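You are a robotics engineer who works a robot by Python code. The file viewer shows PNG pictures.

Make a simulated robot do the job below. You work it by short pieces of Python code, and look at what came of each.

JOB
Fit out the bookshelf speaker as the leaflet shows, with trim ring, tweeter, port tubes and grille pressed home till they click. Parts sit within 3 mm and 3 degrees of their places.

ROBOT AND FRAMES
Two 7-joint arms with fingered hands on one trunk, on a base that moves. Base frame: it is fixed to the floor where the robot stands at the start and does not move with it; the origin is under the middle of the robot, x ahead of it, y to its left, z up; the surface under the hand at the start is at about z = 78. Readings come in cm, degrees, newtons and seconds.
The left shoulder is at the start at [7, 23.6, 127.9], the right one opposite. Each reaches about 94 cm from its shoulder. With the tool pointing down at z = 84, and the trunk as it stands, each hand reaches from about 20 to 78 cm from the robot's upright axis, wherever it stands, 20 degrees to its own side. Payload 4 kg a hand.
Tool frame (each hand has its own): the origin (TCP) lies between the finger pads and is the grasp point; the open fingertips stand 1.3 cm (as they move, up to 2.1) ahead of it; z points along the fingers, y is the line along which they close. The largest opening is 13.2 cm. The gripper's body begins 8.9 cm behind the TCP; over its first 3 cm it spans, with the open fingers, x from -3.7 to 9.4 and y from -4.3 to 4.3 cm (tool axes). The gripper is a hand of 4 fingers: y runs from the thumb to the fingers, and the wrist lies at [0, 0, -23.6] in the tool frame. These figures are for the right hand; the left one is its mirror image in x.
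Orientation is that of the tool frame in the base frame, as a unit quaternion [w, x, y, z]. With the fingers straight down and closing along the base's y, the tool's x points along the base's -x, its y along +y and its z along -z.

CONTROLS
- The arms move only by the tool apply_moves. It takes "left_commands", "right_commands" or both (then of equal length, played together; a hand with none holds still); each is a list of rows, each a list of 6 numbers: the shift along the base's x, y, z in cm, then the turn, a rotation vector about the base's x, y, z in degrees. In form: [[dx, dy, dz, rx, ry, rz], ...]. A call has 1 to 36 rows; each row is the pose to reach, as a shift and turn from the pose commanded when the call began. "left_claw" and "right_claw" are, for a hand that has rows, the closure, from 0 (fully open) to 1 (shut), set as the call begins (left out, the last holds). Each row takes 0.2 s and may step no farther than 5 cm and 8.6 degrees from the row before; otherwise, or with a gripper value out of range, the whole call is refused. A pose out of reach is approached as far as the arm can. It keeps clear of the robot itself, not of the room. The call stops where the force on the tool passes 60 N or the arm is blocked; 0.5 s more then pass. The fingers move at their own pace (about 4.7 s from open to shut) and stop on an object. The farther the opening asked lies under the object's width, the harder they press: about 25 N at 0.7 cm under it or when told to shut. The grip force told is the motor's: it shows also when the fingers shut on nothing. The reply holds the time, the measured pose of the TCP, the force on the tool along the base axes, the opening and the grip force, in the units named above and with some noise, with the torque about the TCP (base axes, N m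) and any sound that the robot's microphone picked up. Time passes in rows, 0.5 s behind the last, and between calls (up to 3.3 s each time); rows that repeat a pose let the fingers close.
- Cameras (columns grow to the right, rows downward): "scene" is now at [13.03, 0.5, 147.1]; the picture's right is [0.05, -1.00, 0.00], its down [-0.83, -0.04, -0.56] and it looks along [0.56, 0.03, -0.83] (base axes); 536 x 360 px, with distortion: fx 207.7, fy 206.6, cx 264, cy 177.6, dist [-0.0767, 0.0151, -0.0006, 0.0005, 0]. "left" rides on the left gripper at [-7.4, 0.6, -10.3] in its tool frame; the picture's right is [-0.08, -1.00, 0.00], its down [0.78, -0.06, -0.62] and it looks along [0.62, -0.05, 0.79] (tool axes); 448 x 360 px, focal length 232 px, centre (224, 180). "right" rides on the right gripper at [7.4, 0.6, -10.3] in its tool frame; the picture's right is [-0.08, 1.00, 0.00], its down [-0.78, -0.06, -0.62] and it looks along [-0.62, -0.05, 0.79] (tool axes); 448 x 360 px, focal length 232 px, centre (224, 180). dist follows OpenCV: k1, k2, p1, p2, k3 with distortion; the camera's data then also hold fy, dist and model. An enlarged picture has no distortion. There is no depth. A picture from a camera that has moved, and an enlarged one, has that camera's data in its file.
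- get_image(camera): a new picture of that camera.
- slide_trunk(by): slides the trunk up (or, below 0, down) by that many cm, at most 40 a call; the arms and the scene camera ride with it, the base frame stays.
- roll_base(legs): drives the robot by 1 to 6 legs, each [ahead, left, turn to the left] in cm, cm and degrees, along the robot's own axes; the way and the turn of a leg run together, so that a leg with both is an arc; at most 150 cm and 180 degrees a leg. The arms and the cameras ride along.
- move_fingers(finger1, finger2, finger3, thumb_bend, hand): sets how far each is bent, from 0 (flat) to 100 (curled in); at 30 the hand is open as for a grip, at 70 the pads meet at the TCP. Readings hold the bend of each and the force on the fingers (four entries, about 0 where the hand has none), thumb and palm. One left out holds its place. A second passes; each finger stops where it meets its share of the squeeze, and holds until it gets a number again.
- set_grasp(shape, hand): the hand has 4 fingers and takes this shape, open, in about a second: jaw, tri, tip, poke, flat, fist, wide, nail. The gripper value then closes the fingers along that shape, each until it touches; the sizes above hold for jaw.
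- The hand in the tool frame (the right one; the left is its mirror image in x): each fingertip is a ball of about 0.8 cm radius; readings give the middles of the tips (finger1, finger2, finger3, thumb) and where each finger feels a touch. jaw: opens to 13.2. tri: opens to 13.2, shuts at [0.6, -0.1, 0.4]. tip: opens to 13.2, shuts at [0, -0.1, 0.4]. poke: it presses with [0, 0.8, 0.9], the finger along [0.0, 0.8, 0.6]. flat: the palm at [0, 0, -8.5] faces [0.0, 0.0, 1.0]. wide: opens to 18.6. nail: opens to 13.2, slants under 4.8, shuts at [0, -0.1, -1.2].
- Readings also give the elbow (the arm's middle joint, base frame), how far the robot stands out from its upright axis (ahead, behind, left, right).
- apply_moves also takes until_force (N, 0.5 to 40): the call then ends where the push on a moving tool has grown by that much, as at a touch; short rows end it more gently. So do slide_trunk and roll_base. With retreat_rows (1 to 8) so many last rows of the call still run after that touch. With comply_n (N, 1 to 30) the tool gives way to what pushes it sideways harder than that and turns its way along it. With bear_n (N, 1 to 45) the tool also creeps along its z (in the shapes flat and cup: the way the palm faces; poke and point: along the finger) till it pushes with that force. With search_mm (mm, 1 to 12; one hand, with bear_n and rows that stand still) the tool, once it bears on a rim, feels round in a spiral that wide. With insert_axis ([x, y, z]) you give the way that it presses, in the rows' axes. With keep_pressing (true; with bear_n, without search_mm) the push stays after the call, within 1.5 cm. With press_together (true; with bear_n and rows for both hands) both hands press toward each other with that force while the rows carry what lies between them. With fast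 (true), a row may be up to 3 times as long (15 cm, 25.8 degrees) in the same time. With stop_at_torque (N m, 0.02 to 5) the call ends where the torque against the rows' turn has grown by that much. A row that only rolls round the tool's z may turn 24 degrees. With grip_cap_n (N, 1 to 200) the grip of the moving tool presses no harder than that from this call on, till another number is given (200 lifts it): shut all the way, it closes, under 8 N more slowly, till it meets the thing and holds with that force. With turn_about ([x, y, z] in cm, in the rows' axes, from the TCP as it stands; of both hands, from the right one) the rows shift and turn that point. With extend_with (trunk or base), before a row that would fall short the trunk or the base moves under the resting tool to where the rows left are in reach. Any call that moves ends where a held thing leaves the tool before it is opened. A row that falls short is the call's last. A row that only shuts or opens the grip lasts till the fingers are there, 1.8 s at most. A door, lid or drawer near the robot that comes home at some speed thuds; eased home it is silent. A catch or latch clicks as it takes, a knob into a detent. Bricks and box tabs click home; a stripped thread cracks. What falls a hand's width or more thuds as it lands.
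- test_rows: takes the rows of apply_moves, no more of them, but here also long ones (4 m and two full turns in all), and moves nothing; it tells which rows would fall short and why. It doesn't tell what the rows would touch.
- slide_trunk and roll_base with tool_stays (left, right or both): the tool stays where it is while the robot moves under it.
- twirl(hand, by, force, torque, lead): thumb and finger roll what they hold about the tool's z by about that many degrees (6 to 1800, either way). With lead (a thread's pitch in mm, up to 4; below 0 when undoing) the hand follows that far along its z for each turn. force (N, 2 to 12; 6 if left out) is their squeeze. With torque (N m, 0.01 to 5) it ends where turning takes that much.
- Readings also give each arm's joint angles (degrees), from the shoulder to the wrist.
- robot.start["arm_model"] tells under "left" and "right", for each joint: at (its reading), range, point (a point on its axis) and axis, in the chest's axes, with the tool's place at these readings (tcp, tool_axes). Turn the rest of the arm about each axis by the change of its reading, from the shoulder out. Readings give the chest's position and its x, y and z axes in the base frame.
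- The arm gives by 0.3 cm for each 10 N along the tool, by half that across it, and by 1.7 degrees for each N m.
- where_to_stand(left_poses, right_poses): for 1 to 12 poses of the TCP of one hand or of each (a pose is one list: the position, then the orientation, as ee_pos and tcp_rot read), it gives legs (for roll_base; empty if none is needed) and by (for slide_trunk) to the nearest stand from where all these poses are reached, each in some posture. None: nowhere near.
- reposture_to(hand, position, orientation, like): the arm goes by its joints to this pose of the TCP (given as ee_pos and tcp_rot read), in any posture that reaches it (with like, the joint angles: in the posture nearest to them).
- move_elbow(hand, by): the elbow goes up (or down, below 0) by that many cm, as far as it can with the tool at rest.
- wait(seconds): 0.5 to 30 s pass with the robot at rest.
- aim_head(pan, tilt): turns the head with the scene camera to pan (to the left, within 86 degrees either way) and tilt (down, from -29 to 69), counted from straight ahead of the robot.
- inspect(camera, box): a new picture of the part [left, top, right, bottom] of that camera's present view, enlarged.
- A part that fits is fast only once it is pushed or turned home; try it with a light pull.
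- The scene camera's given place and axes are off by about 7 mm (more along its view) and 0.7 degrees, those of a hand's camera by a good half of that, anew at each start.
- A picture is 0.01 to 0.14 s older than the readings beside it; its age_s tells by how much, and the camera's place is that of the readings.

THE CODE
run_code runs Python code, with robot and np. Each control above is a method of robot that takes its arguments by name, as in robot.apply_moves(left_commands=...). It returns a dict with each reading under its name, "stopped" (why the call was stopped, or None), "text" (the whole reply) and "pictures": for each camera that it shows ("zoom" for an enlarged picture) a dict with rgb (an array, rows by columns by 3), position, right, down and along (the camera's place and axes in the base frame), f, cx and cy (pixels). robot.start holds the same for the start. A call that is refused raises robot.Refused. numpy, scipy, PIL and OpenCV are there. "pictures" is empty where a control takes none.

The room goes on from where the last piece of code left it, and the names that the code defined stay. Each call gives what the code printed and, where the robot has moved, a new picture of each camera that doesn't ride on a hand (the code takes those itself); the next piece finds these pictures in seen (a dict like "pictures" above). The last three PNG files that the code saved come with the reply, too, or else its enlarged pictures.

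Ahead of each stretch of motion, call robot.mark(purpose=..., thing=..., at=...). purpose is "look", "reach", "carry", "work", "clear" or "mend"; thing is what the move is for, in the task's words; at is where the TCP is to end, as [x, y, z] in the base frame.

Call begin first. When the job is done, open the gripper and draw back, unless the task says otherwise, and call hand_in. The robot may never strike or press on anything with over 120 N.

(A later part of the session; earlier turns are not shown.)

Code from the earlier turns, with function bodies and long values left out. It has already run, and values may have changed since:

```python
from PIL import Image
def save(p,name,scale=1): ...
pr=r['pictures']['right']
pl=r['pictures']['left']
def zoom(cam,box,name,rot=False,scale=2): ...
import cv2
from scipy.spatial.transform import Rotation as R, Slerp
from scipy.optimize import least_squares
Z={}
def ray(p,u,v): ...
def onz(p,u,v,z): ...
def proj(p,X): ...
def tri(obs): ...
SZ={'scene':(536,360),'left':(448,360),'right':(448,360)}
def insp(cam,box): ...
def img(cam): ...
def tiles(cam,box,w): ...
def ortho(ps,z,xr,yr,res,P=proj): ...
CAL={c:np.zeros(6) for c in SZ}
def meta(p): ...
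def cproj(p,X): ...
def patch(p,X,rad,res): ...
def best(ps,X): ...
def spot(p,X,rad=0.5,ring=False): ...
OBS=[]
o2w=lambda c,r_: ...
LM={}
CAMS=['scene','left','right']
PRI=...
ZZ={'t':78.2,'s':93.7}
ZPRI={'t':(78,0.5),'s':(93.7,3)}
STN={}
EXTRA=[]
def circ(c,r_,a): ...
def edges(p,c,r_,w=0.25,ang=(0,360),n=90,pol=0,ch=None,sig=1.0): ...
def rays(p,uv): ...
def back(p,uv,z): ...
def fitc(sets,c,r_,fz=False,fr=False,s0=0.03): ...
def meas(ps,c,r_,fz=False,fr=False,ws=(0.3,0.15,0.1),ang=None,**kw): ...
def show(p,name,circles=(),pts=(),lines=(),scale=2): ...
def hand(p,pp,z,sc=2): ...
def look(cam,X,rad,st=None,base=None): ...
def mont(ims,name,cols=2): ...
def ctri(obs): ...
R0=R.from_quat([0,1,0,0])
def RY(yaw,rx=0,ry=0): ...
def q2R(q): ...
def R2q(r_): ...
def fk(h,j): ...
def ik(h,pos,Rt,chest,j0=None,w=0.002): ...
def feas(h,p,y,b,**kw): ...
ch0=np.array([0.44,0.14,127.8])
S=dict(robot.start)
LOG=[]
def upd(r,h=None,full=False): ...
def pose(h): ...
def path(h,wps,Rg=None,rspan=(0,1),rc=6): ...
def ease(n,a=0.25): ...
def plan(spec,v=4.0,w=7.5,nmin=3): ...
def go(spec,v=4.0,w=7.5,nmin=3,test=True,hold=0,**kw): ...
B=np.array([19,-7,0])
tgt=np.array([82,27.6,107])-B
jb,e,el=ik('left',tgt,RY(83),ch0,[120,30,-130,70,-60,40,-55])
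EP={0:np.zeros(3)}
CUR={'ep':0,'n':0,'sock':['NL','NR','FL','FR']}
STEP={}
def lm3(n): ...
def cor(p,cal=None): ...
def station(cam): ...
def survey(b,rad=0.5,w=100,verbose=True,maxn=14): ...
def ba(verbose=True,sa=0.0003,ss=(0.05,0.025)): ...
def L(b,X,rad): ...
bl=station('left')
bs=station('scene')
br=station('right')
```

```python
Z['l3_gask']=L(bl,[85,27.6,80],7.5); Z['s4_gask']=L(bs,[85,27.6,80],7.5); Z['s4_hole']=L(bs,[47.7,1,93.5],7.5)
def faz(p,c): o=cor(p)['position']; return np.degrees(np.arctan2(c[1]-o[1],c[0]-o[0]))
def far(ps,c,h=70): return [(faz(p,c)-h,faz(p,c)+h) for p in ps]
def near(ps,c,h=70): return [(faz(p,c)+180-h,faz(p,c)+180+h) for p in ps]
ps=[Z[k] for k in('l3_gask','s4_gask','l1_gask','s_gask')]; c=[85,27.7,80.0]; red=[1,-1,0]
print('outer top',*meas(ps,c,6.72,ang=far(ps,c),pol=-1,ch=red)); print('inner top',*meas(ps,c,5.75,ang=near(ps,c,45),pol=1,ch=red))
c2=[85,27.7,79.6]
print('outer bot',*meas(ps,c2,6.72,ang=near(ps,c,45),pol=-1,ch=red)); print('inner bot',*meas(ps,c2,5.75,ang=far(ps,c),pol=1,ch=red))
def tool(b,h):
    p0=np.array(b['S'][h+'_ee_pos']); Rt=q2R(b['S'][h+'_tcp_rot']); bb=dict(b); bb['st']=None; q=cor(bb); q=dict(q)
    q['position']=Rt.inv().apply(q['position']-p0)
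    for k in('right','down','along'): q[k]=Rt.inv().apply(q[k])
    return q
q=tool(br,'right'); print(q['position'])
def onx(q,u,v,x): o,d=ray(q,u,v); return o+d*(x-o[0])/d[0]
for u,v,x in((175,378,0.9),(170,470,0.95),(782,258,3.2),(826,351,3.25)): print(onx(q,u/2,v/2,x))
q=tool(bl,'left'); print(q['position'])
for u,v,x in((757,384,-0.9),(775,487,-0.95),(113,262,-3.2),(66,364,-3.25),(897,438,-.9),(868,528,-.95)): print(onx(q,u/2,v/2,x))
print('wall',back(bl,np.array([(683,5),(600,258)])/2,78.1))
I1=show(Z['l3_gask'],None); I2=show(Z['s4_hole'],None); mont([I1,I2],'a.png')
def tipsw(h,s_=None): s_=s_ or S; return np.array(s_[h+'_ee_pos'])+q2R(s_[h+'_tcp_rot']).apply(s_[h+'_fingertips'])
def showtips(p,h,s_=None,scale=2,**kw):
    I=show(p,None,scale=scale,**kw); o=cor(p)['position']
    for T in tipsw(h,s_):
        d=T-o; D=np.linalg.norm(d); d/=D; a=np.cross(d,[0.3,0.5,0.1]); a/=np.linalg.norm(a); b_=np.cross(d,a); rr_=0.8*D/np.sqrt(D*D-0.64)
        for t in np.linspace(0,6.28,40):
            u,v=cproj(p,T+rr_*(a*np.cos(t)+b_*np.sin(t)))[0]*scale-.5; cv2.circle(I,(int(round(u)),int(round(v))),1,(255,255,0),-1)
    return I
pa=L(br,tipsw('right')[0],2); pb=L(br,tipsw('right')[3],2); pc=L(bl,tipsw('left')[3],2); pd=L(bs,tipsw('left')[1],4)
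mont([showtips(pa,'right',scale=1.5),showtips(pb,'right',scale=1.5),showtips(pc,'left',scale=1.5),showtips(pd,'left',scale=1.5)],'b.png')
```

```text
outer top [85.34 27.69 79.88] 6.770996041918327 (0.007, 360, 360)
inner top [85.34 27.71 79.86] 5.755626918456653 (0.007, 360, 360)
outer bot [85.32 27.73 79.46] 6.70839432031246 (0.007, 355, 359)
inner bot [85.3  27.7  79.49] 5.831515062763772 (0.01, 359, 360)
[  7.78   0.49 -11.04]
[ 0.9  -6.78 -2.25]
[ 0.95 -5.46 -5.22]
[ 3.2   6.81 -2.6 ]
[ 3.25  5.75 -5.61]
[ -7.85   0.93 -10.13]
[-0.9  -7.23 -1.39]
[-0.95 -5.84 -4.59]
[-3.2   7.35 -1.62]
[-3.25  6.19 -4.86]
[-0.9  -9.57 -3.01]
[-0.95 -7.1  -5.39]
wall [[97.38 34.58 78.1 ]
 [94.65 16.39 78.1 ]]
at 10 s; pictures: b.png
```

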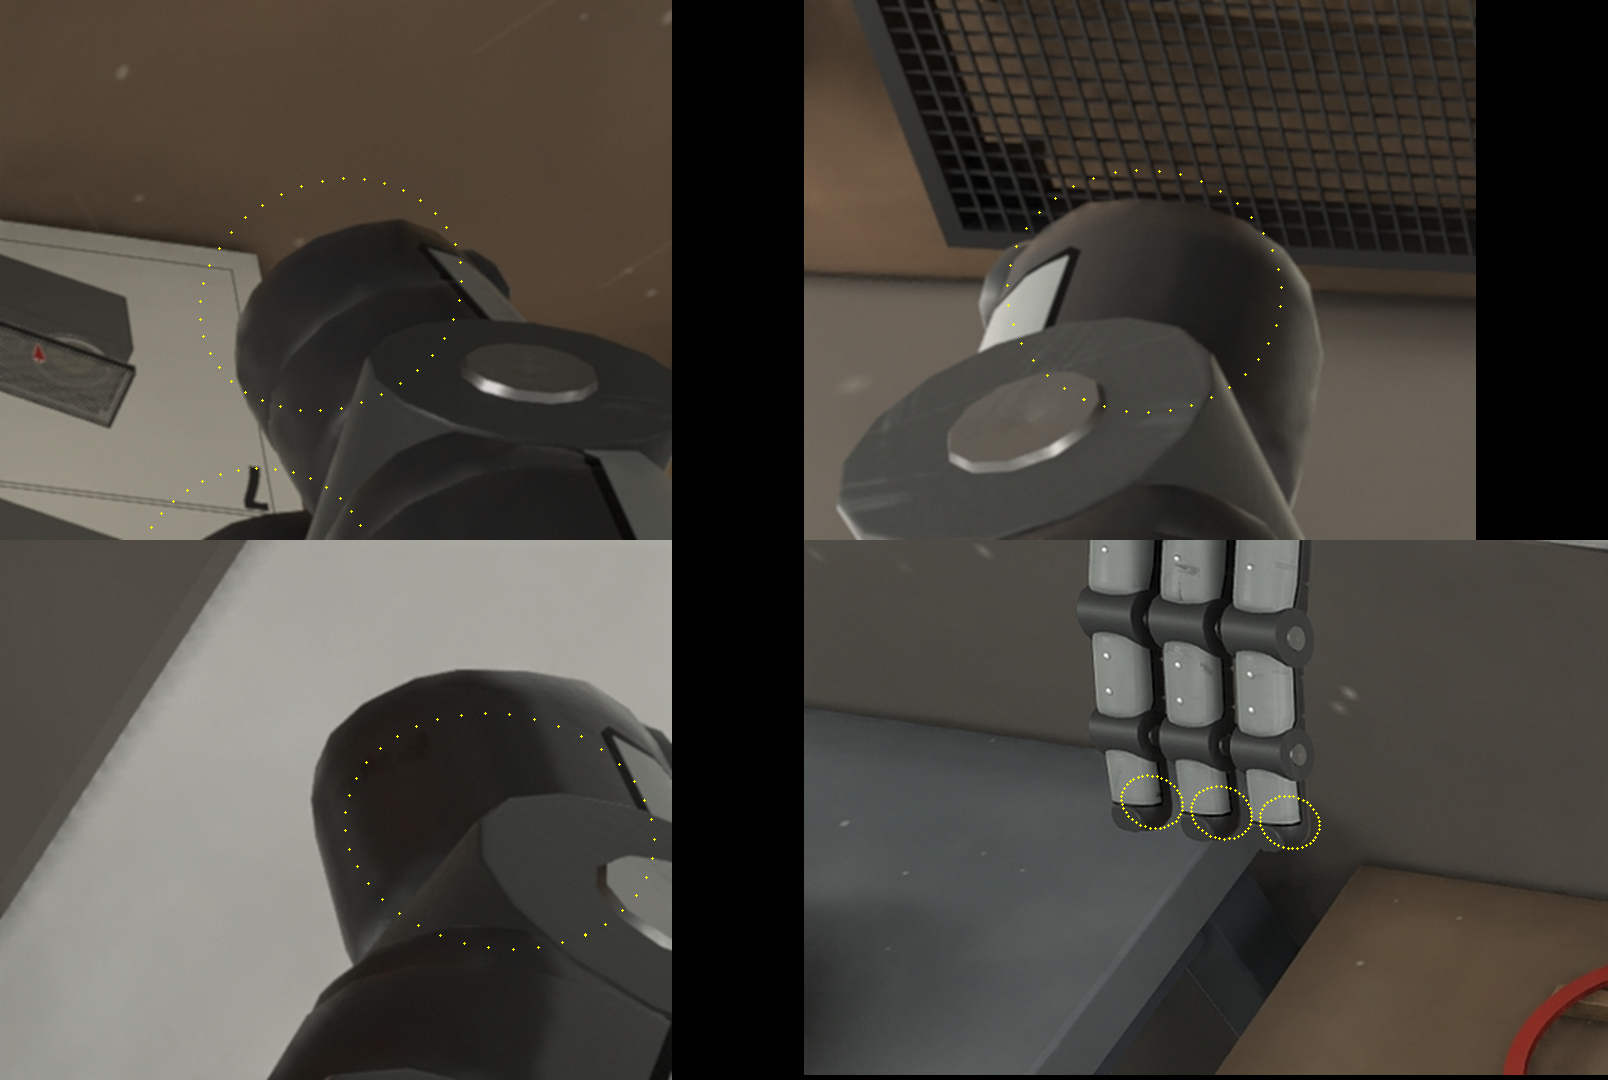

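```python
def toolraw(b,h,s_):
    p0=np.array(s_[h+'_ee_pos']); Rt=q2R(s_[h+'_tcp_rot']); M=np.stack([b['right'],b['down'],b['along']],1); U,_,Vt=np.linalg.svd(M); M=U@Vt
    return Rt.inv().apply(np.array(b['position'])-p0),Rt.inv().as_matrix()@M
S0=robot.start; pl['cam']='left'
def hobs(b,h,s_,uv,sc,mir):
    o,M=toolraw(b,h,s_); uv=np.array(uv,float)/sc; d=np.c_[(uv[:,0]-b['cx'])/b['f'],(uv[:,1]-b['cy'])/b['f'],np.ones(len(uv))]
    return (b['cam'],o,M,d/np.linalg.norm(d,axis=1,keepdims=True),np.array([mir,1,1]))
CAPS=[hobs(pr,'right',S0,[(175,378),(170,470),(782,258),(826,351)],2,1),hobs(pl,'left',S0,[(757,384),(775,487),(113,262),(66,364)],2,-1),
      hobs(Z['s_rh'],'right',S0,[(863,553),(853,439),(162,599),(235,487)],2,1),hobs(Z['s_lh'],'left',S0,[(826,544),(718,459),(265,579),(220,495)],2,1)]
def hr(ob,cal):
    cam,o,M,d,m=ob; c=cal[cam]; rv=np.radians(c[:3]); return (o+M@c[3:])*m,((d+np.cross(rv,d))@M.T)*m
def capres(cal,out=False):
    rs=[hr(ob,cal) for ob in CAPS]; res=[];XX=[]
    for k in range(4):
        Ms=[np.eye(3)-np.outer(d[k],d[k]) for o,d in rs]; X=np.linalg.solve(sum(Ms),sum(M@o for M,(o,d) in zip(Ms,rs))); XX.append(X)
        res+= [M@(X-o) for M,(o,d) in zip(Ms,rs)]
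    return (np.array(XX),np.linalg.norm(res,axis=1)) if out else np.array(res)/0.05
TIPS=[(hobs(pa,'right',S,[(243,320),(270,272),(320,236),(370,222),(402,220)],1.5,1),np.array([2.3,7.4,0.5])),
      (hobs(Z['l1_woof'],'left',LOG[0],np.array([(920,725),(990,752),(1035,800),(1058,865)])-[896,720],2,-1),np.array([2.3,7.4,0.5])),
      (hobs(Z['l1_woof'],'left',LOG[0],np.array([(1030,1087),(1095,1108),(1140,1165),(1152,1220)])-[896,720],2,-1),np.array([0,7.4,0.5]))]
def tipres(cal,out=False):
    res=[]
    for ob,T in TIPS:
        o,d=hr(ob,cal); res.append(np.linalg.norm(np.cross(T-o,d),axis=1))
    return res if out else (np.concatenate(res)-0.8)/0.12
print(capres(CAL,True),tipres(CAL,True))
EXTRA[:]=[capres]; en=ba(); print(capres(CAL,True),tipres(CAL,True))
EXTRA[:]=[capres,tipres]; en=ba(); print(capres(CAL,True),tipres(CAL,True))
ps=[Z[k] for k in('l3_gask','s4_gask','l1_gask','s_gask')]; c=[85.3,27.7,79.9]
print('outer top',*meas(ps,c,6.72,ang=far(ps,c),pol=-1,ch=red)); print('inner top',*meas(ps,c,5.75,ang=near(ps,c,45),pol=1,ch=red))
mont([showtips(pa,'right',scale=1.5),showtips(pb,'right',scale=1.5),showtips(pc,'left',scale=1.5),showtips(pd,'left',scale=1.5)],'b2.png')
mont([showtips(Z['s_lh'],'left',S0,scale=1.8),showtips(Z['s_rh'],'right',S0,scale=1.8)],'c2.png')
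mont([I1,I2],'a2.png')
```

```text
(array([[ 1.03, -7.02, -1.82],
       [ 1.17, -5.61, -4.92],
       [ 3.21,  7.01, -1.88],
       [ 3.3 ,  5.84, -5.08]]), array([0.07, 0.09, 0.02, 0.01, 0.1 , 0.11, 0.05, 0.02, 0.15, 0.14, 0.01,
       0.11, 0.14, 0.13, 0.02, 0.11])) [array([0.5 , 0.39, 0.43, 0.56, 0.67]), array([0.86, 0.82, 0.73, 0.65]), array([0.88, 0.83, 0.7 , 0.63])]
scene [ 0.29  0.29 -0.56 -0.14 -0.54  0.9 ] +- [0.04 0.05 0.04 0.08 0.11 0.17]
left [ 0.25 -0.27 -0.02 -0.22 -0.39 -0.03] +- [0.04 0.06 0.05 0.05 0.12 0.15]
right [-0.08  0.17  0.14 -0.03 -0.08 -0.75] +- [0.05 0.06 0.05 0.06 0.12 0.16]
z [78.18 93.57] [0.2 0.2] n 181 median res 0.27 outliers [] EP {0: array([ 0.  , -0.06, -0.03]), 1: array([0., 0., 0.])}
[('NL', [41.38, 9.44]), ('NR', [37.93, -17.33]), ('FL', [56.25, 7.53]), ('FR', [52.81, -19.26])] [0.04 0.05]
(array([[ 0.96, -6.93, -1.76],
       [ 1.1 , -5.52, -4.87],
       [ 3.12,  7.13, -1.8 ],
       [ 3.2 ,  5.98, -4.99]]), array([0.03, 0.03, 0.02, 0.02, 0.06, 0.03, 0.02, 0.02, 0.05, 0.04, 0.01,
       0.05, 0.05, 0.04, 0.01, 0.06])) [array([0.39, 0.23, 0.37, 0.59, 0.73]), array([0.91, 0.86, 0.77, 0.66]), array([0.93, 0.88, 0.73, 0.63])]
scene [ 0.3   0.27 -0.56 -0.06 -0.42  1.04] +- [0.04 0.05 0.04 0.07 0.05 0.1 ]
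left [ 0.26 -0.27 -0.03 -0.19 -0.48  0.12] +- [0.04 0.06 0.05 0.05 0.05 0.07]
right [-0.09  0.19  0.13 -0.11 -0.21 -0.61] +- [0.05 0.06 0.05 0.05 0.05 0.08]
z [77.95 93.36] [0.07 0.07] n 181 median res 0.26 outliers [] EP {0: array([-0.01, -0.06, -0.03]), 1: array([0., 0., 0.])}
[('NL', [41.36, 9.39]), ('NR', [37.92, -17.41]), ('FL', [56.24, 7.48]), ('FR', [52.81, -19.33])] [0.04 0.05]
(array([[ 0.97, -6.99, -1.58],
       [ 1.1 , -5.58, -4.68],
       [ 3.14,  7.07, -1.63],
       [ 3.22,  5.91, -4.82]]), array([0.04, 0.02, 0.01, 0.02, 0.07, 0.04, 0.03, 0.02, 0.08, 0.07, 0.01,
       0.06, 0.08, 0.07, 0.01, 0.06])) [array([0.49, 0.41, 0.46, 0.58, 0.68]), array([0.97, 0.95, 0.88, 0.77]), array([1.01, 0.99, 0.86, 0.75])]
outer top [85.33 27.69 79.72] 6.753846654775387 (0.007, 360, 360)
inner top [85.33 27.71 79.7 ] 5.749009981083369 (0.007, 360, 360)
at 10 s; pictures: b2.png, c2.png
```

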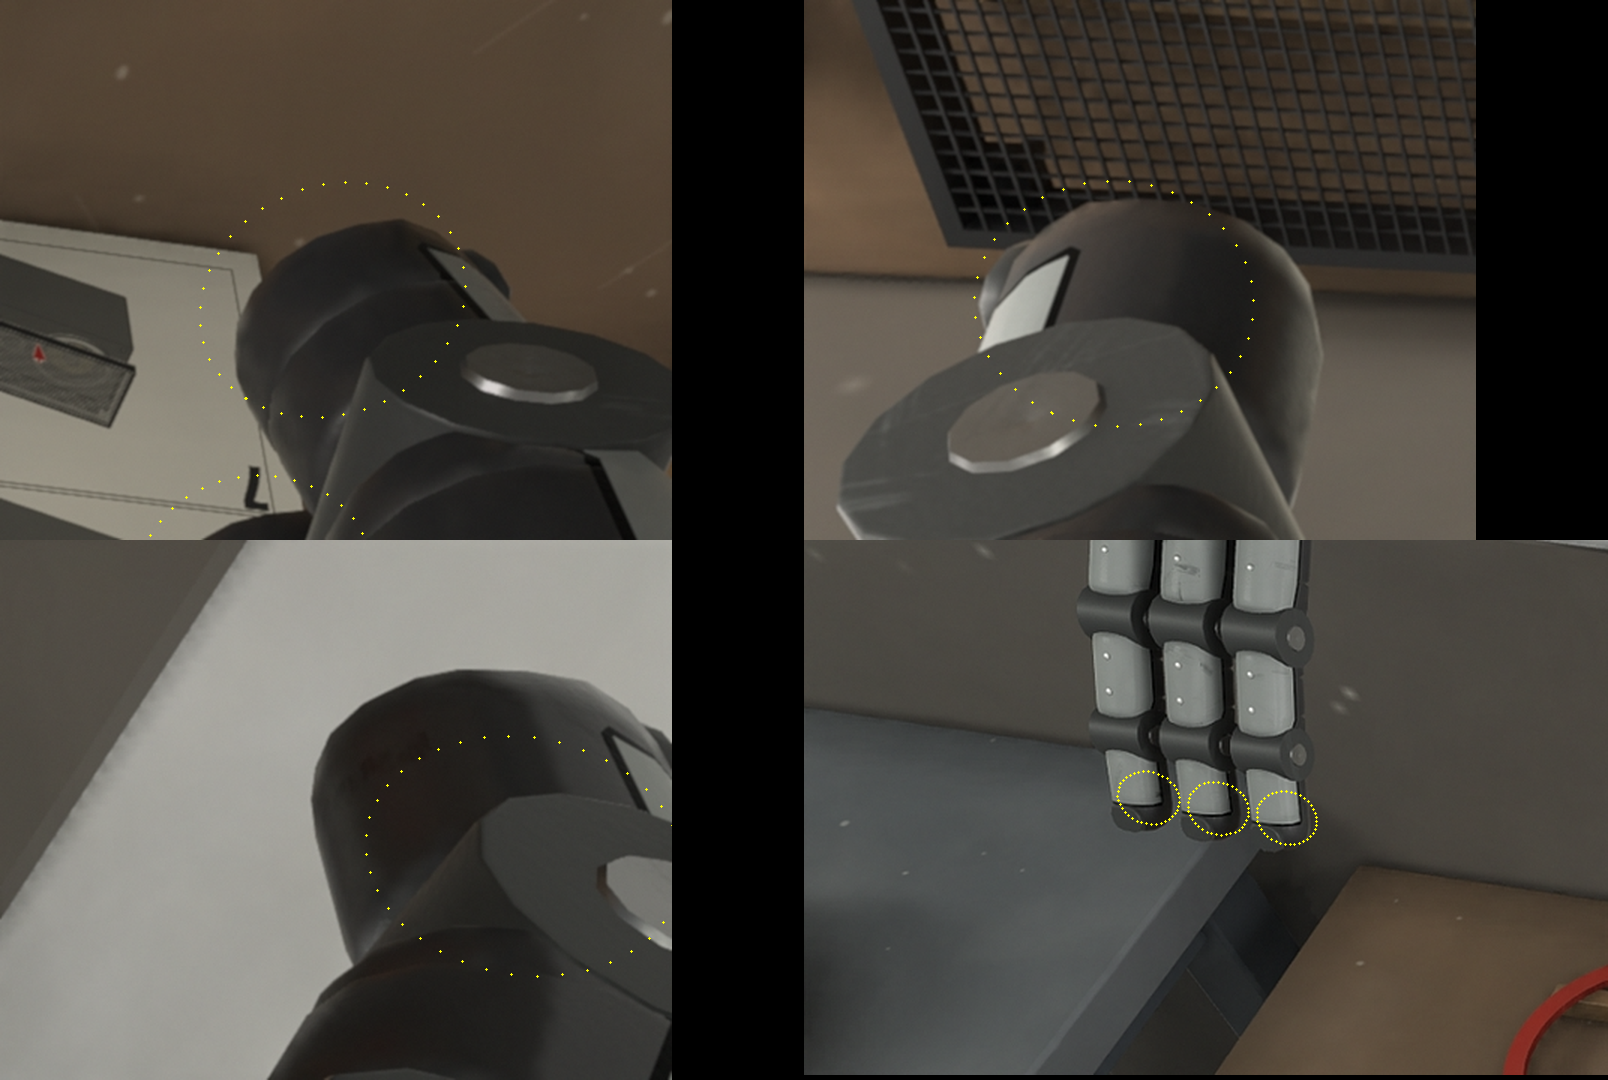

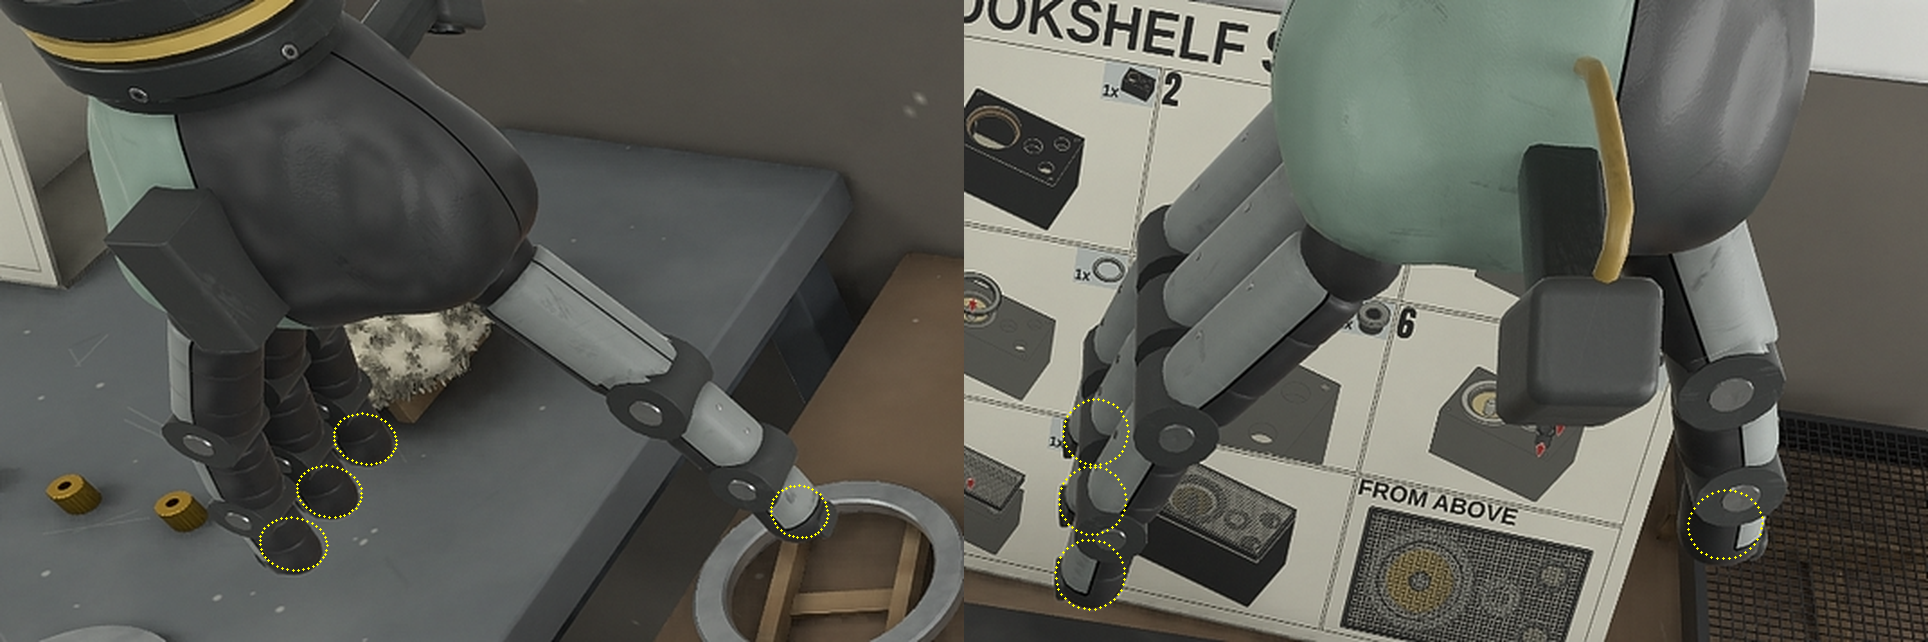

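```python
np.set_printoptions(precision=3,suppress=True)
print(toolraw(pl,'left',S0)[0],toolraw(pr,'right',S0)[0]); print(toolraw(Z['l1_woof'],'left',LOG[0])[0]); print(toolraw(bl,'left',S)[0],toolraw(br,'right',S)[0]); print(toolraw(bl,'left',LOG[1])[0],toolraw(br,'right',LOG[1])[0])
r=robot.get_image(camera='left'); print(r['text'],r.keys()); print(r['pictures']['left']['position'],bl['position'],pc['position'],Z['l3_gask']['position'])
print(seen['scene']['position'],bs['position'],pd['position'],br['position'],pa['position'])
np.set_printoptions(precision=2,suppress=True)
```

```text
[ -7.32   0.64 -10.36] [  7.41    0.44  -10.101]
[ -7.574   0.667 -10.231]
[ -7.569   0.714 -10.28 ] [  7.179   0.673 -10.511]
[ -7.551   0.702 -10.42 ] [  7.351   0.649 -10.377]
taken dict_keys(['stopped', 'text', 'taken', 'pictures'])
[ 82.02  35.29 117.34] [ 82.02  35.29 117.34] [ 82.02  35.29 117.34] [ 82.02  35.29 117.34]
[ 31.93  -6.42 147.1 ] [ 31.93  -6.42 147.1 ] [ 31.93  -6.42 147.1 ] [ 51.94 -13.71 129.1 ] [ 51.94 -13.71 129.1 ]
at 10 s; pictures: none, as the robot has not moved
```

```python
np.set_printoptions(precision=3,suppress=True)
EXTRA[:]=[]; OBS_bak=list(OBS)
en=ba(ss=(0.05,0.025)); print(STN, (en**2).sum())
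en=ba(ss=(0.05,0.12)); print(STN, (en**2).sum())
SS={'left0':S0,'right0':S0,'left1':LOG[0],'left3':LOG[2],'right5':LOG[2]}
print([ (l['right_ee_pos'],l['right_tcp_rot'],l['chest position']) for l in LOG])
MOUNT={'left':np.array([-7.4,0.6,-10.3]),'right':np.array([7.4,0.6,-10.3])}
MAX={'left':toolraw(pl,'left',S0)[1],'right':toolraw(pr,'right',S0)[1]}
for b,h,s_ in((Z['l1_woof'],'left',LOG[0]),(bl,'left',S),(br,'right',S)): print(np.degrees(R.from_matrix(toolraw(b,h,s_)[1]@MAX[h].T).as_rotvec()))
def fixp(p,s_):
    h=p['cam']; q=dict(p); M=np.stack([p['right'],p['down'],p['along']],1); q['position']=np.array(s_[h+'_ee_pos'])+M@MAX[h].T@MOUNT[h]; return q
OBS[:]=[(n,fixp(p,SS[st]) if st in SS else p,uv,st) for n,p,uv,st in OBS_bak]
en=ba(ss=(0.05,0.025)); print(STN, (en**2).sum())
en=ba(ss=(0.05,0.12)); print(STN, (en**2).sum())
```

```text
scene [ 0.321  0.199 -0.586  0.037 -0.464  0.787] +- [0.044 0.1   0.133 0.18  0.154 0.265]
left [ 0.278 -0.257 -0.035 -0.194 -0.322 -0.066] +- [0.042 0.108 0.127 0.064 0.13  0.156]
right [-0.109  0.228  0.146 -0.226 -0.136 -0.782] +- [0.05  0.106 0.128 0.19  0.157 0.209]
z [78.108 93.529] [0.237 0.21 ] n 181 median res 0.25 outliers [] EP {0: array([-0.041, -0.053, -0.015]), 1: array([0., 0., 0.])}
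[('NL', [41.29, 9.33]), ('NR', [37.86, -17.5]), ('FL', [56.2, 7.42]), ('FR', [52.77, -19.42])] [0.144 0.127]
{'left0': array([ 0.014,  0.01 , -0.041, -0.001, -0.014,  0.014]), 'right0': array([-0.057,  0.04 ,  0.022,  0.01 ,  0.047, -0.041]), 'scene0': array([-0.003, -0.005, -0.002, -0.002,  0.002, -0.005]), 'left1': array([-0.036, -0.052,  0.031, -0.01 ,  0.02 , -0.004]), 'scene2': array([ 0.002,  0.003, -0.002, -0.   ,  0.006,  0.011]), 'left3': array([ 0.03 ,  0.035,  0.009,  0.01 , -0.01 , -0.01 ]), 'right5': array([ 0.054, -0.033, -0.018, -0.012, -0.048,  0.038]), 'scene4': array([ 0.004,  0.004, -0.003,  0.002, -0.009, -0.005])} 33.10395729648245
scene [ 0.303  0.192 -0.575 -0.024 -0.516  0.912] +- [0.046 0.103 0.137 0.201 0.176 0.297]
left [ 0.287 -0.277 -0.042 -0.168 -0.296 -0.045] +- [0.043 0.113 0.132 0.115 0.149 0.18 ]
right [-0.103  0.257  0.174 -0.139 -0.118 -0.66 ] +- [0.052 0.109 0.133 0.203 0.17  0.229]
z [78.184 93.572] [0.253 0.218] n 181 median res 0.22 outliers [] EP {0: array([ 0.025, -0.051, -0.018]), 1: array([-0.,  0.,  0.])}
[('NL', [41.4, 9.38]), ('NR', [37.96, -17.39]), ('FL', [56.26, 7.47]), ('FR', [52.84, -19.3])] [0.186 0.156]
{'left0': array([-0.001,  0.016, -0.038, -0.008, -0.069,  0.014]), 'right0': array([-0.027,  0.013,  0.004,  0.011,  0.072, -0.098]), 'scene0': array([-0.002, -0.005, -0.003,  0.001, -0.004, -0.004]), 'left1': array([-0.014, -0.044,  0.03 , -0.046,  0.037, -0.011]), 'scene2': array([ 0.007,  0.004, -0.004,  0.002,  0.005,  0.014]), 'left3': array([ 0.024,  0.021,  0.007,  0.015, -0.036, -0.007]), 'right5': array([ 0.024, -0.006,  0.001, -0.043, -0.099,  0.038]), 'scene4': array([-0.002,  0.003,  0.001, -0.005, -0.038,  0.016])} 22.14307084374184
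[([40.45, -7.35, 118.76], [0.0, 0.0, 1.0, -0.001], [0.42, 0.18, 127.83]), ([59.27, -14.38, 118.71], [-0.001, 0.0, 1.0, -0.001], [19.27, -6.97, 127.78]), ([59.12, -14.39, 118.59], [0.0, -0.001, 1.0, -0.001], [19.31, -6.79, 127.83])]
[-0.067  0.089 -0.106]
[-0.075  0.076  0.031]
[ 0.046 -0.001 -0.008]
scene [ 0.278  0.228 -0.51  -0.083 -0.627  1.058] +- [0.044 0.1   0.133 0.18  0.154 0.265]
left [ 0.291 -0.335  0.005 -0.181 -0.371 -0.072] +- [0.042 0.108 0.127 0.064 0.13  0.156]
right [-0.101  0.246  0.258 -0.166 -0.027 -0.529] +- [0.05  0.106 0.129 0.19  0.157 0.209]
z [78.255 93.614] [0.237 0.21 ] n 181 median res 0.28 outliers [] EP {0: array([ 0.014, -0.101, -0.051]), 1: array([-0.,  0.,  0.])}
[('NL', [41.5, 9.38]), ('NR', [38.03, -17.33]), ('FL', [56.32, 7.44]), ('FR', [52.86, -19.26])] [0.144 0.127]
{'left0': array([-0.014,  0.021, -0.043,  0.001,  0.003, -0.006]), 'right0': array([ 0.015, -0.017, -0.029, -0.027, -0.045,  0.024]), 'scene0': array([ 0.003, -0.012, -0.012, -0.01 , -0.006, -0.003]), 'left1': array([-0.004, -0.029,  0.023,  0.009, -0.005, -0.006]), 'scene2': array([ 0.008, -0.004, -0.012, -0.008, -0.002,  0.013]), 'left3': array([ 0.026, -0.002,  0.02 , -0.012, -0.001,  0.012]), 'right5': array([-0.018,  0.024,  0.036,  0.025,  0.044, -0.026]), 'scene4': array([-0.008,  0.019,  0.019,  0.018,  0.006, -0.009])} 38.55536423813942
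scene [ 0.3    0.232 -0.512 -0.038 -0.563  1.024] +- [0.046 0.103 0.138 0.201 0.176 0.297]
left [ 0.289 -0.325  0.015 -0.166 -0.339 -0.049] +- [0.043 0.113 0.132 0.115 0.149 0.18 ]
right [-0.104  0.216  0.236 -0.176 -0.024 -0.535] +- [0.052 0.109 0.133 0.203 0.17  0.229]
z [78.222 93.587] [0.253 0.218] n 181 median res 0.22 outliers [] EP {0: array([ 0.01 , -0.109, -0.022]), 1: array([-0.,  0.,  0.])}
[('NL', [41.47, 9.32]), ('NR', [38.01, -17.4]), ('FL', [56.31, 7.39]), ('FR', [52.85, -19.33])] [0.186 0.156]
{'left0': array([-0.005,  0.018, -0.038,  0.006, -0.024, -0.018]), 'right0': array([-0.02 ,  0.01 ,  0.001, -0.074, -0.101,  0.017]), 'scene0': array([-0.001, -0.005, -0.004, -0.021, -0.021,  0.008]), 'left1': array([-0.011, -0.042,  0.03 ,  0.001, -0.033, -0.001]), 'scene2': array([ 0.007,  0.003, -0.005, -0.02 , -0.011,  0.025]), 'left3': array([ 0.024,  0.015,  0.008, -0.045, -0.022,  0.015]), 'right5': array([ 0.017, -0.004,  0.006,  0.033,  0.095, -0.065]), 'scene4': array([-0.003,  0.005,  0.004,  0.039, -0.008, -0.003])} 22.515195386265372
at 10 s; pictures: none, as the robot has not moved
```

```python
np.set_printoptions(precision=2,suppress=True)
MOUNT={'left':np.array([-7.42,0.62,-10.3]),'right':np.array([7.42,0.62,-10.3])}
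Ml=R.from_matrix([toolraw(b,'left',s_)[1] for b,s_ in((pl,S0),(Z['l1_woof'],LOG[0]),(bl,LOG[2]))]+[np.diag([-1,1,1])@toolraw(b,'right',s_)[1]@np.diag([-1,1,1]) for b,s_ in((pr,S0),(br,LOG[2]))]).mean().as_matrix()
MAX={'left':Ml,'right':np.diag([-1,1,1])@Ml@np.diag([-1,1,1])}; print(MAX)
def avgp(p,s_):
    if p['cam']=='scene' or p.get('avg'): return p
    q=fixp(p,s_); q['position']=(q['position']+p['position'])/2; q['avg']=True; return q
OBS[:]=[(n,avgp(p,SS[st]) if st in SS else p,uv,st) for n,p,uv,st in OBS_bak]
for k in Z:
    if Z[k]['st'] in SS: Z[k]=avgp(Z[k],SS[Z[k]['st']])
def insp(cam,box):
    z=dict(robot.inspect(camera=cam,box=[int(round(b)) for b in box])['pictures']['zoom']); z['cam']=cam; return avgp(z,S)
def img(cam):
    z=dict(robot.get_image(camera=cam)['pictures'][cam]); z['cam']=cam; return avgp(z,S)
nom=lambda ob:(ob[0],MOUNT[ob[0]],MAX[ob[0]],ob[3],ob[4]) if ob[0]!='scene' else ob
CAPS[:]=[nom(o) for o in CAPS]; TIPS[:]=[(nom(o),T) for o,T in TIPS]
def capres(cal,out=False):
    rs=[hr(ob,cal) for ob in CAPS]; res=[];XX=[]; W=[1/0.03,1/0.03,1/0.2,1/0.2]
    for k in range(4):
        Ms=[(np.eye(3)-np.outer(d[k],d[k])) for o,d in rs]; X=np.linalg.solve(sum(M*w*w for M,w in zip(Ms,W)),sum(w*w*M@o for M,w,(o,d) in zip(Ms,W,rs))); XX.append(X)
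        res+= [M@(X-o)*(1 if out else w) for M,w,(o,d) in zip(Ms,W,rs)]
    return (np.array(XX),np.linalg.norm(res,axis=1)) if out else np.array(res)
EXTRA[:]=[capres]; ba.__defaults__=(True,0.0003,(0.06,0.07)); en=ba(); print(capres(CAL,True),tipres(CAL,True))
ps=[Z[k] for k in('l3_gask','s4_gask','l1_gask','s_gask')]; c=[85.3,27.7,79.9]
print('outer top',*meas(ps,c,6.72,ang=far(ps,c),pol=-1,ch=red)); print('inner top',*meas(ps,c,5.75,ang=near(ps,c,45),pol=1,ch=red))
ps=[Z[k] for k in('s_hole','s4_hole','l1_hole','r_box')]; c=[47.8,1.05,93.55]
print('recess near',*meas(ps,c,6.85,pol=-1,ch=[1,0,-1],ang=near(ps,c,80))); print('recess far',*meas(ps,c,6.85,pol=-1,ch=[1,0,-1],ang=far(ps,c,80)))
print('recess all s4',*meas(ps[1:2],c,6.85,fz=True,pol=-1))
print('hole near',*meas(ps[:2]+ps[3:],[47.8,1.05,92.4],5.7,pol=1,ang=near(ps[:2]+ps[3:],c,70)))
mont([I1,I2],'a3.png')
```

```text
{'left': array([[-0.08,  0.78,  0.61],
       [-1.  , -0.06, -0.05],
       [ 0.  , -0.62,  0.79]]), 'right': array([[-0.08, -0.78, -0.61],
       [ 1.  , -0.06, -0.05],
       [-0.  , -0.62,  0.79]])}
scene [ 0.31  0.26 -0.47 -0.03 -0.48  0.83] +- [0.05 0.06 0.07 0.11 0.12 0.19]
left [ 0.29 -0.34  0.06 -0.18 -0.28 -0.06] +- [0.05 0.07 0.06 0.08 0.12 0.16]
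right [-0.1   0.18  0.28 -0.25 -0.17 -0.72] +- [0.06 0.07 0.07 0.08 0.12 0.16]
z [78.18 93.57] [0.21 0.2 ] n 181 median res 0.22 outliers [] EP {0: array([-0.01, -0.05, -0.02]), 1: array([0., 0., 0.])}
[('NL', [41.32, 9.35]), ('NR', [37.82, -17.42]), ('FL', [56.19, 7.41]), ('FR', [52.7, -19.37])] [0.08 0.08]
(array([[ 0.96, -7.04, -1.74],
       [ 1.11, -5.61, -4.88],
       [ 3.12,  7.12, -1.81],
       [ 3.22,  5.94, -5.05]]), array([0.01, 0.01, 0.04, 0.07, 0.01, 0.01, 0.06, 0.03, 0.  , 0.01, 0.11,
       0.03, 0.01, 0.01, 0.09, 0.04])) [array([0.65, 0.69, 0.74, 0.79, 0.84]), array([0.7 , 0.68, 0.65, 0.66]), array([0.71, 0.69, 0.65, 0.67])]
outer top [85.34 27.59 79.94] 6.765770305097294 (0.007, 360, 360)
inner top [85.34 27.61 79.92] 5.749214330190052 (0.007, 360, 360)
recess near [47.79  0.96 93.55] 6.8539465012403245 (0.013, 338, 357)
recess far [47.8   0.97 93.48] 6.8423003543003285 (0.016, 357, 360)
recess all s4 [47.76  0.95 93.55] 6.821888614556154 (0.007, 90, 90)
hole near [47.81  0.97 92.08] 5.716023279711296 (0.007, 270, 270)
at 10 s; pictures: none, as the robot has not moved
```

```python
CMD={'left':[np.array([81.8,27.7,107.0]),RY(83.03)],'right':[np.array([59.25,-14.36,118.7]),RY(0.03)]}
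def pose(h): return CMD[h][0].copy(),CMD[h][1]
def mpose(h): return np.array(S[h+'_ee_pos'],float),q2R(S[h+'_tcp_rot'])
def rows(c,**kw):
    r=robot.apply_moves(**c,**kw); hs=[k.split('_')[0] for k in c]; upd(r,hs)
    for h in hs:
        last=np.array(c[h+'_commands'][-1],float); p=CMD[h][0]+last[:3]; Rn=R.from_rotvec(np.radians(last[3:]))*CMD[h][1]; m,Rm=mpose(h)
        if r['stopped'] or any(k in kw for k in('bear_n','comply_n')) or np.linalg.norm(m-p)>0.5:
            print('   (planned end',p,')'); p=np.where(abs(m-p)>0.2,m,p)
            if np.degrees((Rm*Rn.inv()).magnitude())>0.7: Rn=Rm
        CMD[h]=[p,Rn]; print('   cmd',p,'meas-cmd',m-p)
    return r
def go(spec,v=4.0,w=7.5,nmin=3,test=True,hold=0,**kw):
    c=plan(spec,v,w,nmin)
    for k in c: c[k]=c[k]+[c[k][-1]]*hold
    if test:
        t=robot.test_rows(**c)['text']
        if 'would fall short' in t and 'extend_with' not in kw: print(t); raise RuntimeError('falls short')
    return rows(c,**kw)
robot.mark(purpose='reach',thing='gasket',at=[85.3,27.6,80.4])
r=go({'left':([[85.3,27.6,92],[85.3,27.6,83.5]],RY(83))},left_claw=0.18)
bl=station('left'); survey(bl); en=ba()
Z['l_gask']=L(bl,[85.3,27.6,80],7.5); p=Z['l_gask']
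print(meas([p],[85.3,27.6,79.9],6.765,fr=True,ang=[(200,340)],pol=-1,ch=red))
Image.fromarray(showtips(p,'left',circles=[([85.34,27.6,79.94],6.765)])).save('a4.png')
```

```text
t 12.1 stopped: None {"left joints allow a turn about the tool's z of": [120.0, -270.0]}
  left pos [85.13, 27.44, 83.54] yaw,rx,ry [83.03  0.    0.  ] F [0.3, -0.2, -0.3] T [-0.02, 0.0, 0.03] w 15.29 g 0.0
    bend [21.0, 21.0, 21.0, 14.0] ff [0.0, 0.0, 0.0, 0.0, 0.0, 0.0] tips [[-2.3, 8.4, -0.13], [-0.07, 8.41, -0.15], [2.35, 8.33, -0.18], [0.01, -8.63, -0.3]] j [  91.   27. -127.   51.  -60.   22.  -67.]
   cmd [85.3 27.6 83.5] meas-cmd [-0.17 -0.16  0.04]
left6 4 of 4 median offset [ 0.01 -0.05] []
scene [ 0.31  0.26 -0.47 -0.04 -0.48  0.84] +- [0.05 0.06 0.07 0.11 0.12 0.19]
left [ 0.28 -0.35  0.07 -0.19 -0.28 -0.06] +- [0.05 0.07 0.06 0.08 0.12 0.16]
right [-0.1   0.18  0.28 -0.24 -0.17 -0.72] +- [0.06 0.07 0.07 0.08 0.12 0.16]
z [78.19 93.58] [0.2 0.2] n 185 median res 0.21 outliers [] EP {0: array([ 0.  , -0.05, -0.02]), 1: array([0., 0., 0.])}
[('NL', [41.33, 9.35]), ('NR', [37.83, -17.41]), ('FL', [56.2, 7.41]), ('FR', [52.71, -19.36])] [0.07 0.08]
(array([85.32, 27.53, 79.9 ]), 6.765, (0.004, 90, 90))
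at 12 s; pictures: scene, a4.png
```

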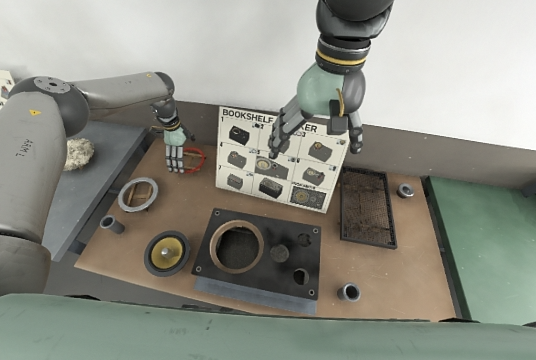

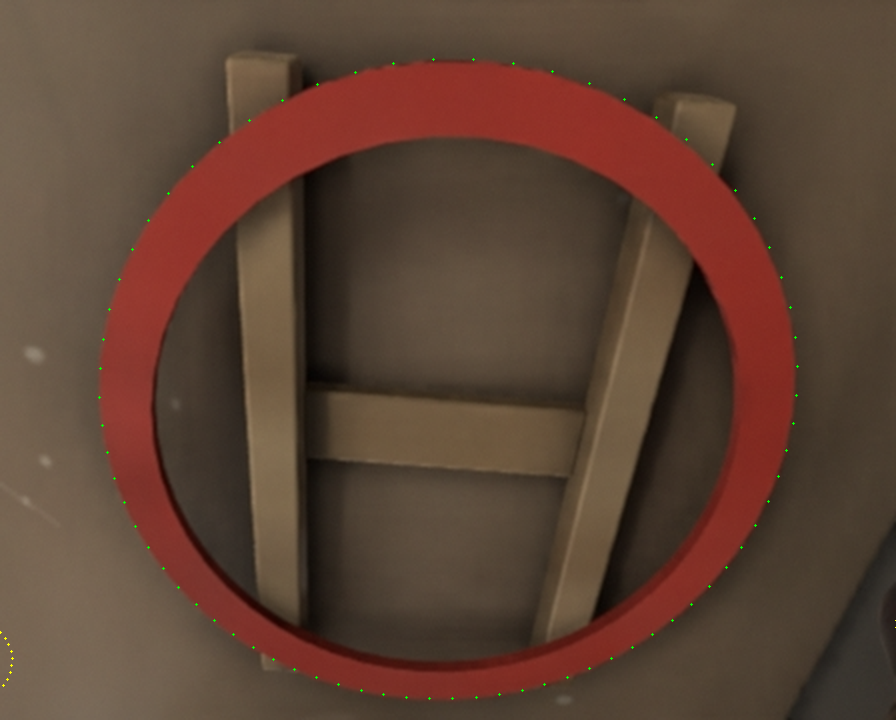

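```python
def vtcp(b):
    h=b['cam']; q=cor(b); M2=np.stack([q['right'],q['down'],q['along']],1); Rt=M2@R.from_rotvec(np.radians(CAL[h][:3])).as_matrix().T@MAX[h].T
    return q['position']-Rt@(MOUNT[h]+MAX[h]@CAL[h][3:]),R.from_matrix(Rt)
def off(b): return CMD[b['cam']][0]-vtcp(b)[0]
print(vtcp(bl)[0],off(bl))
tg=np.array([85.30,27.55,80.35])+off(bl)
r=go({'left':([tg],None)},v=1.2,until_force=6)
r=rows({'left_commands':[[0]*6]*2},left_claw=1,grip_cap_n=9); print(r['text'])
bl=station('left'); p=L(bl,[85.3,27.6,80],8.5)
print(meas([p],[85.3,27.6,79.9],6.765,fr=True,ang=[(220,310)],pol=-1,ch=red),vtcp(bl)[0])
Image.fromarray(showtips(p,'left',circles=[([85.34,27.6,79.94],6.765)])).save('a5.png')
```

```text
[85.1  27.52 83.48] [0.2  0.08 0.02]
t 13.8 stopped: None {"left joints allow a turn about the tool's z of": [120.0, -280.0]}
  left pos [85.58, 27.6, 80.38] yaw,rx,ry [83.03  0.    0.  ] F [0.4, 0.2, 0.1] T [0.03, 0.01, -0.02] w 15.29 g 0.1
    bend [21.0, 21.0, 21.0, 14.0] ff [0.0, 0.0, 0.1, 0.0, 0.1, 0.1] tips [[-2.3, 8.4, -0.13], [-0.07, 8.41, -0.15], [2.35, 8.33, -0.18], [0.01, -8.63, -0.3]] j [  87.   24. -128.   45.  -58.   24.  -68.]
   cmd [85.49 27.63 80.37] meas-cmd [ 0.09 -0.03  0.01]
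t 15.8 stopped: None {'left_mean force': [-0.03, 0.0, 0.39], 'left_touch': [[-2.14, 6.16, 0.52], [-0.08, 6.62, 0.53], [2.12, 6.31, 0.46], [-0.01, -6.88, 0.68]], 'right_mean force': [0.25, 0.07, 0.22], "left joints allow a turn about the tool's z of": [120.0, -280.0]}
  left pos [85.47, 27.54, 80.36] yaw,rx,ry [83.03 -0.01 -0.16] F [0.3, -0.6, 2.2] T [-0.01, -0.12, 0.04] w 12.75 g 9.2
    bend [33.0, 31.0, 33.0, 31.0] ff [2.2, 3.6, 2.1, 0.0, 7.6, 0.1] tips [[-2.29, 6.89, 0.61], [0.04, 7.24, 0.46], [2.34, 6.94, 0.58], [0.0, -7.5, 0.45]] j [  87.   24. -128.   45.  -58.   24.  -68.]
   cmd [85.49 27.63 80.37] meas-cmd [-0.02 -0.09 -0.01]
time: 15.8
left_ee_pos: [85.47, 27.54, 80.36]
left_tcp_rot: [0.001, -0.663, 0.749, -0.001]
left_ft_force: [0.3, -0.6, 2.2]
left_mean force: [-0.03, 0.0, 0.39]
left_wrist_torque: [-0.01, -0.12, 0.04]
left_gripper_width: 12.75
left_grip_force: 9.2
left_shape: wide
left_bend: [33.0, 31.0, 33.0, 31.0]
left_finger forces: [2.2, 3.6, 2.1, 0.0, 7.6, 0.1]
left_fingertips: [[-2.29, 6.89, 0.61], [0.04, 7.24, 0.46], [2.34, 6.94, 0.58], [0.0, -7.5, 0.45]]
left_touch: [[-2.14, 6.16, 0.52], [-0.08, 6.62, 0.53], [2.12, 6.31, 0.46], [-0.01, -6.88, 0.68]]
left_joint angles: [86.8, 24.0, -127.7, 45.1, -57.8, 23.9, -67.9]
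left_elbow: [58.29, 28.55, 123.88]
right_ee_pos: [59.12, -14.42, 118.59]
right_tcp_rot: [0.0, -0.001, 1.0, -0.001]
right_ft_force: [0.5, 0.2, -0.9]
right_mean force: [0.25, 0.07, 0.22]
right_wrist_torque: [0.0, -0.04, 0.03]
right_gripper_width: 13.18
right_grip_force: 0.0
right_shape: jaw
right_bend: [30.0, 30.0, 30.0, 30.0]
right_finger forces: [0.0, 0.1, 0.0, 0.0, 0.0, 0.0]
right_fingertips: [[2.34, 7.4, 0.54], [0.08, 7.42, 0.47], [-2.27, 7.41, 0.53], [-0.03, -7.58, 0.39]]
right_joint angles: [131.5, 25.5, -95.3, 117.3, -84.0, 39.0, 92.1]
right_elbow: [50.88, -42.86, 149.04]
left joints allow a turn about the tool's z of: [120.0, -280.0]
trunk travel left (down, up): [-75.8, 18.2]
robot x, y, heading: [18.77, -6.81, 0.3]
stands out: [75.5, 28.8, 44.5, 41.9]
chest position: [19.42, -6.84, 127.45]
chest axes: [[1.0, 0.0016, -0.0037], [-0.0016, 1.0, -0.0004], [0.0037, 0.0004, 1.0]]
head pan, tilt: [2.9, 55.6]
(array([85.33, 27.44, 79.85]), 6.765, (0.007, 90, 90)) [85.43 27.58 80.38]
at 16 s; pictures: scene, a5.png
```

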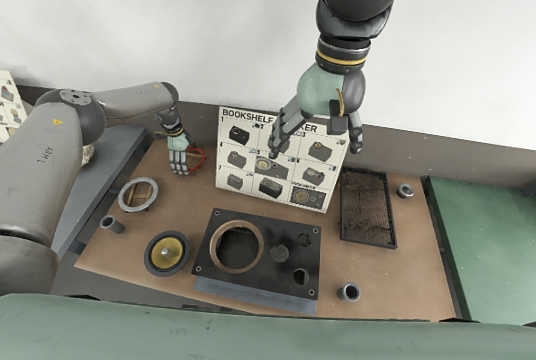

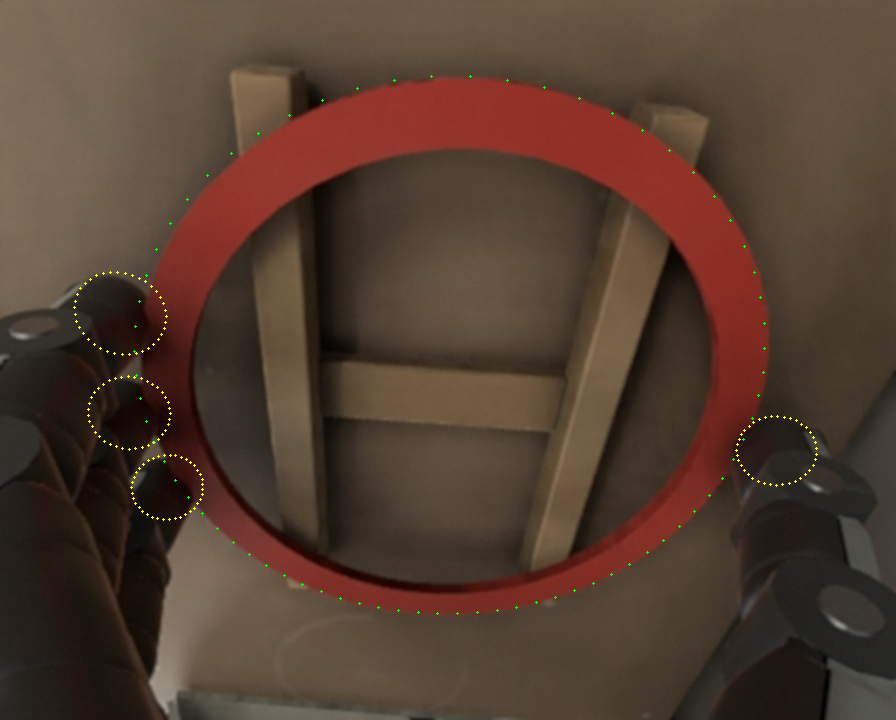

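```python
def intool(b,X): t,Rt=vtcp(b); return Rt.inv().apply(np.array(X)-t)
def incam(b,X): q=cor(b); return np.stack([q['right'],q['down'],q['along']])@(np.array(X)-q['position'])
FELT=[('left',incam(bl,[85.33,27.44,79.85]),np.array([0,-0.13,0.5]),np.array([.12,.05,.12]))]
def feltres(cal):
    return np.concatenate([(MOUNT[h]+MAX[h]@(cal[h][3:]+Xc+np.cross(np.radians(cal[h][:3]),Xc))-Xt)/sg for h,Xc,Xt,sg in FELT])
EXTRA[:]=[capres,feltres]
robot.mark(purpose='carry',thing='gasket',at=[47.8,1.0,95])
r=go({'left':([[85.5,27.6,88],[67,20,99],[56.8,6,98.5]],RY(83)),'right':([[64,-27,106]],RY(83))})
r=upd(robot.roll_base(legs=[[-9,-5,0]]),['left','right']); print(S['robot x, y, heading'],S['chest position'])
for h in CMD: CMD[h]=[mpose(h)[0],RY((mpose(h)[1]*R0.inv()).as_euler('zxy',degrees=True)[0])]
bl=station('left'); survey(bl); bs=station('scene'); survey(bs); br=station('right'); survey(br,0.7); en=ba()
show(bl,'a6.png',pts=[lm3(n) for n in CUR['sock']]); show(br,'b6.png',pts=[lm3(n) for n in CUR['sock']])
```

```text
t 17.1 stopped: stopped in row 4 (left hand): the held thing left the tool; the commanded pose is now the measured one {"left joints allow a turn about the tool's z of": [120.0, -250.0], "right joints allow a turn about the tool's z of": [90.0, -260.0], 'stopped in row 4 (left hand)': 'the held thing left the tool; the commanded pose is now the measured one'}
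  left pos [84.41, 27.23, 86.81] yaw,rx,ry [83.03  0.    0.  ] F [0.1, 0.1, 0.1] T [0.01, 0.02, 0.01] w 11.01 g 0.1
    bend [38.0, 37.0, 37.0, 36.0] ff [0.0, 0.0, 0.0, 0.1, 0.0, 0.0] tips [[-2.29, 6.19, 0.49], [0.0, 6.29, 0.51], [2.34, 6.3, 0.5], [-0.01, -6.36, 0.41]] j [  94.   30. -122.   57.  -65.   19.  -67.]
  right pos [60.05, -16.35, 116.77] yaw,rx,ry [12.4  -0.02  0.23] F [-0.2, -0.1, -0.5] T [0.05, -0.03, 0.01] w 13.18 g 0.1
    bend [30.0, 30.0, 30.0, 30.0] ff [0.0, 0.0, 0.0, 0.1, 0.1, 0.0] tips [[2.34, 7.4, 0.54], [0.08, 7.42, 0.47], [-2.27, 7.41, 0.53], [-0.03, -7.58, 0.39]] j [ 138.   27. -107.  120.  -74.   39.   80.]
   (planned end [56.8  6.  98.5] )
   cmd [84.41 27.23 86.81] meas-cmd [0. 0. 0.]
   (planned end [ 64. -27. 106.] )
   cmd [ 60.05 -16.35 116.77] meas-cmd [0. 0. 0.]
t 19.0 stopped: None {}
  left pos [75.1, 22.21, 86.97] yaw,rx,ry [83.03 -0.08  0.09] F [0.4, -0.2, -0.2] T [-0.03, 0.0, 0.0] w 6.17 g 0.1
    bend [54.0, 53.0, 54.0, 49.0] ff [0.0, 0.0, 0.1, 0.0, 0.1, 0.0] tips [[-2.27, 3.52, 0.51], [0.04, 3.6, 0.44], [2.31, 3.46, 0.52], [-0.03, -4.37, 0.45]] j [  94.   30. -122.   57.  -65.   19.  -67.]
  right pos [50.77, -21.28, 116.73] yaw,rx,ry [12.4  -0.13  0.1 ] F [0.2, -0.6, 0.5] T [0.01, 0.01, -0.01] w 13.18 g 0.1
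    bend [30.0, 30.0, 30.0, 30.0] ff [0.0, 0.0, 0.1, 0.0, 0.1, 0.0] tips [[2.34, 7.4, 0.54], [0.08, 7.42, 0.47], [-2.27, 7.41, 0.53], [-0.03, -7.58, 0.39]] j [ 138.   27. -107.  120.  -74.   39.   80.]
[9.86, -11.94, 0.1] [9.96, -11.92, 127.79]
left8 7 of 7 median offset [-0.06 -0.07] []
scene9 35 of 35 median offset [-0.    0.04] [('FL', [-0.0, 0.04]), ('NR', [0.0, 0.04]), ('NL', [-0.0, 0.03]), ('FR', [0.02, 0.03])]
right10 13 of 13 median offset [-0.1   0.03] [('FR', [-0.1, -0.0])]
scene [ 0.32  0.25 -0.44  0.09 -0.49  0.81] +- [0.04 0.05 0.06 0.08 0.08 0.11]
left [ 0.32 -0.38  0.07 -0.05 -0.25 -0.07] +- [0.04 0.06 0.06 0.04 0.07 0.09]
right [-0.13  0.18  0.33 -0.37 -0.14 -0.73] +- [0.05 0.06 0.06 0.05 0.07 0.09]
z [78.16 93.57] [0.11 0.11] n 240 median res 0.23 outliers [] EP {0: array([-0.  , -0.03, -0.01]), 1: array([0., 0., 0.])}
[('NL', [41.36, 9.28]), ('NR', [37.85, -17.51]), ('FL', [56.24, 7.33]), ('FR', [52.74, -19.47])] [0.05 0.06]
at 21 s; pictures: scene, a6.png, b6.png
```

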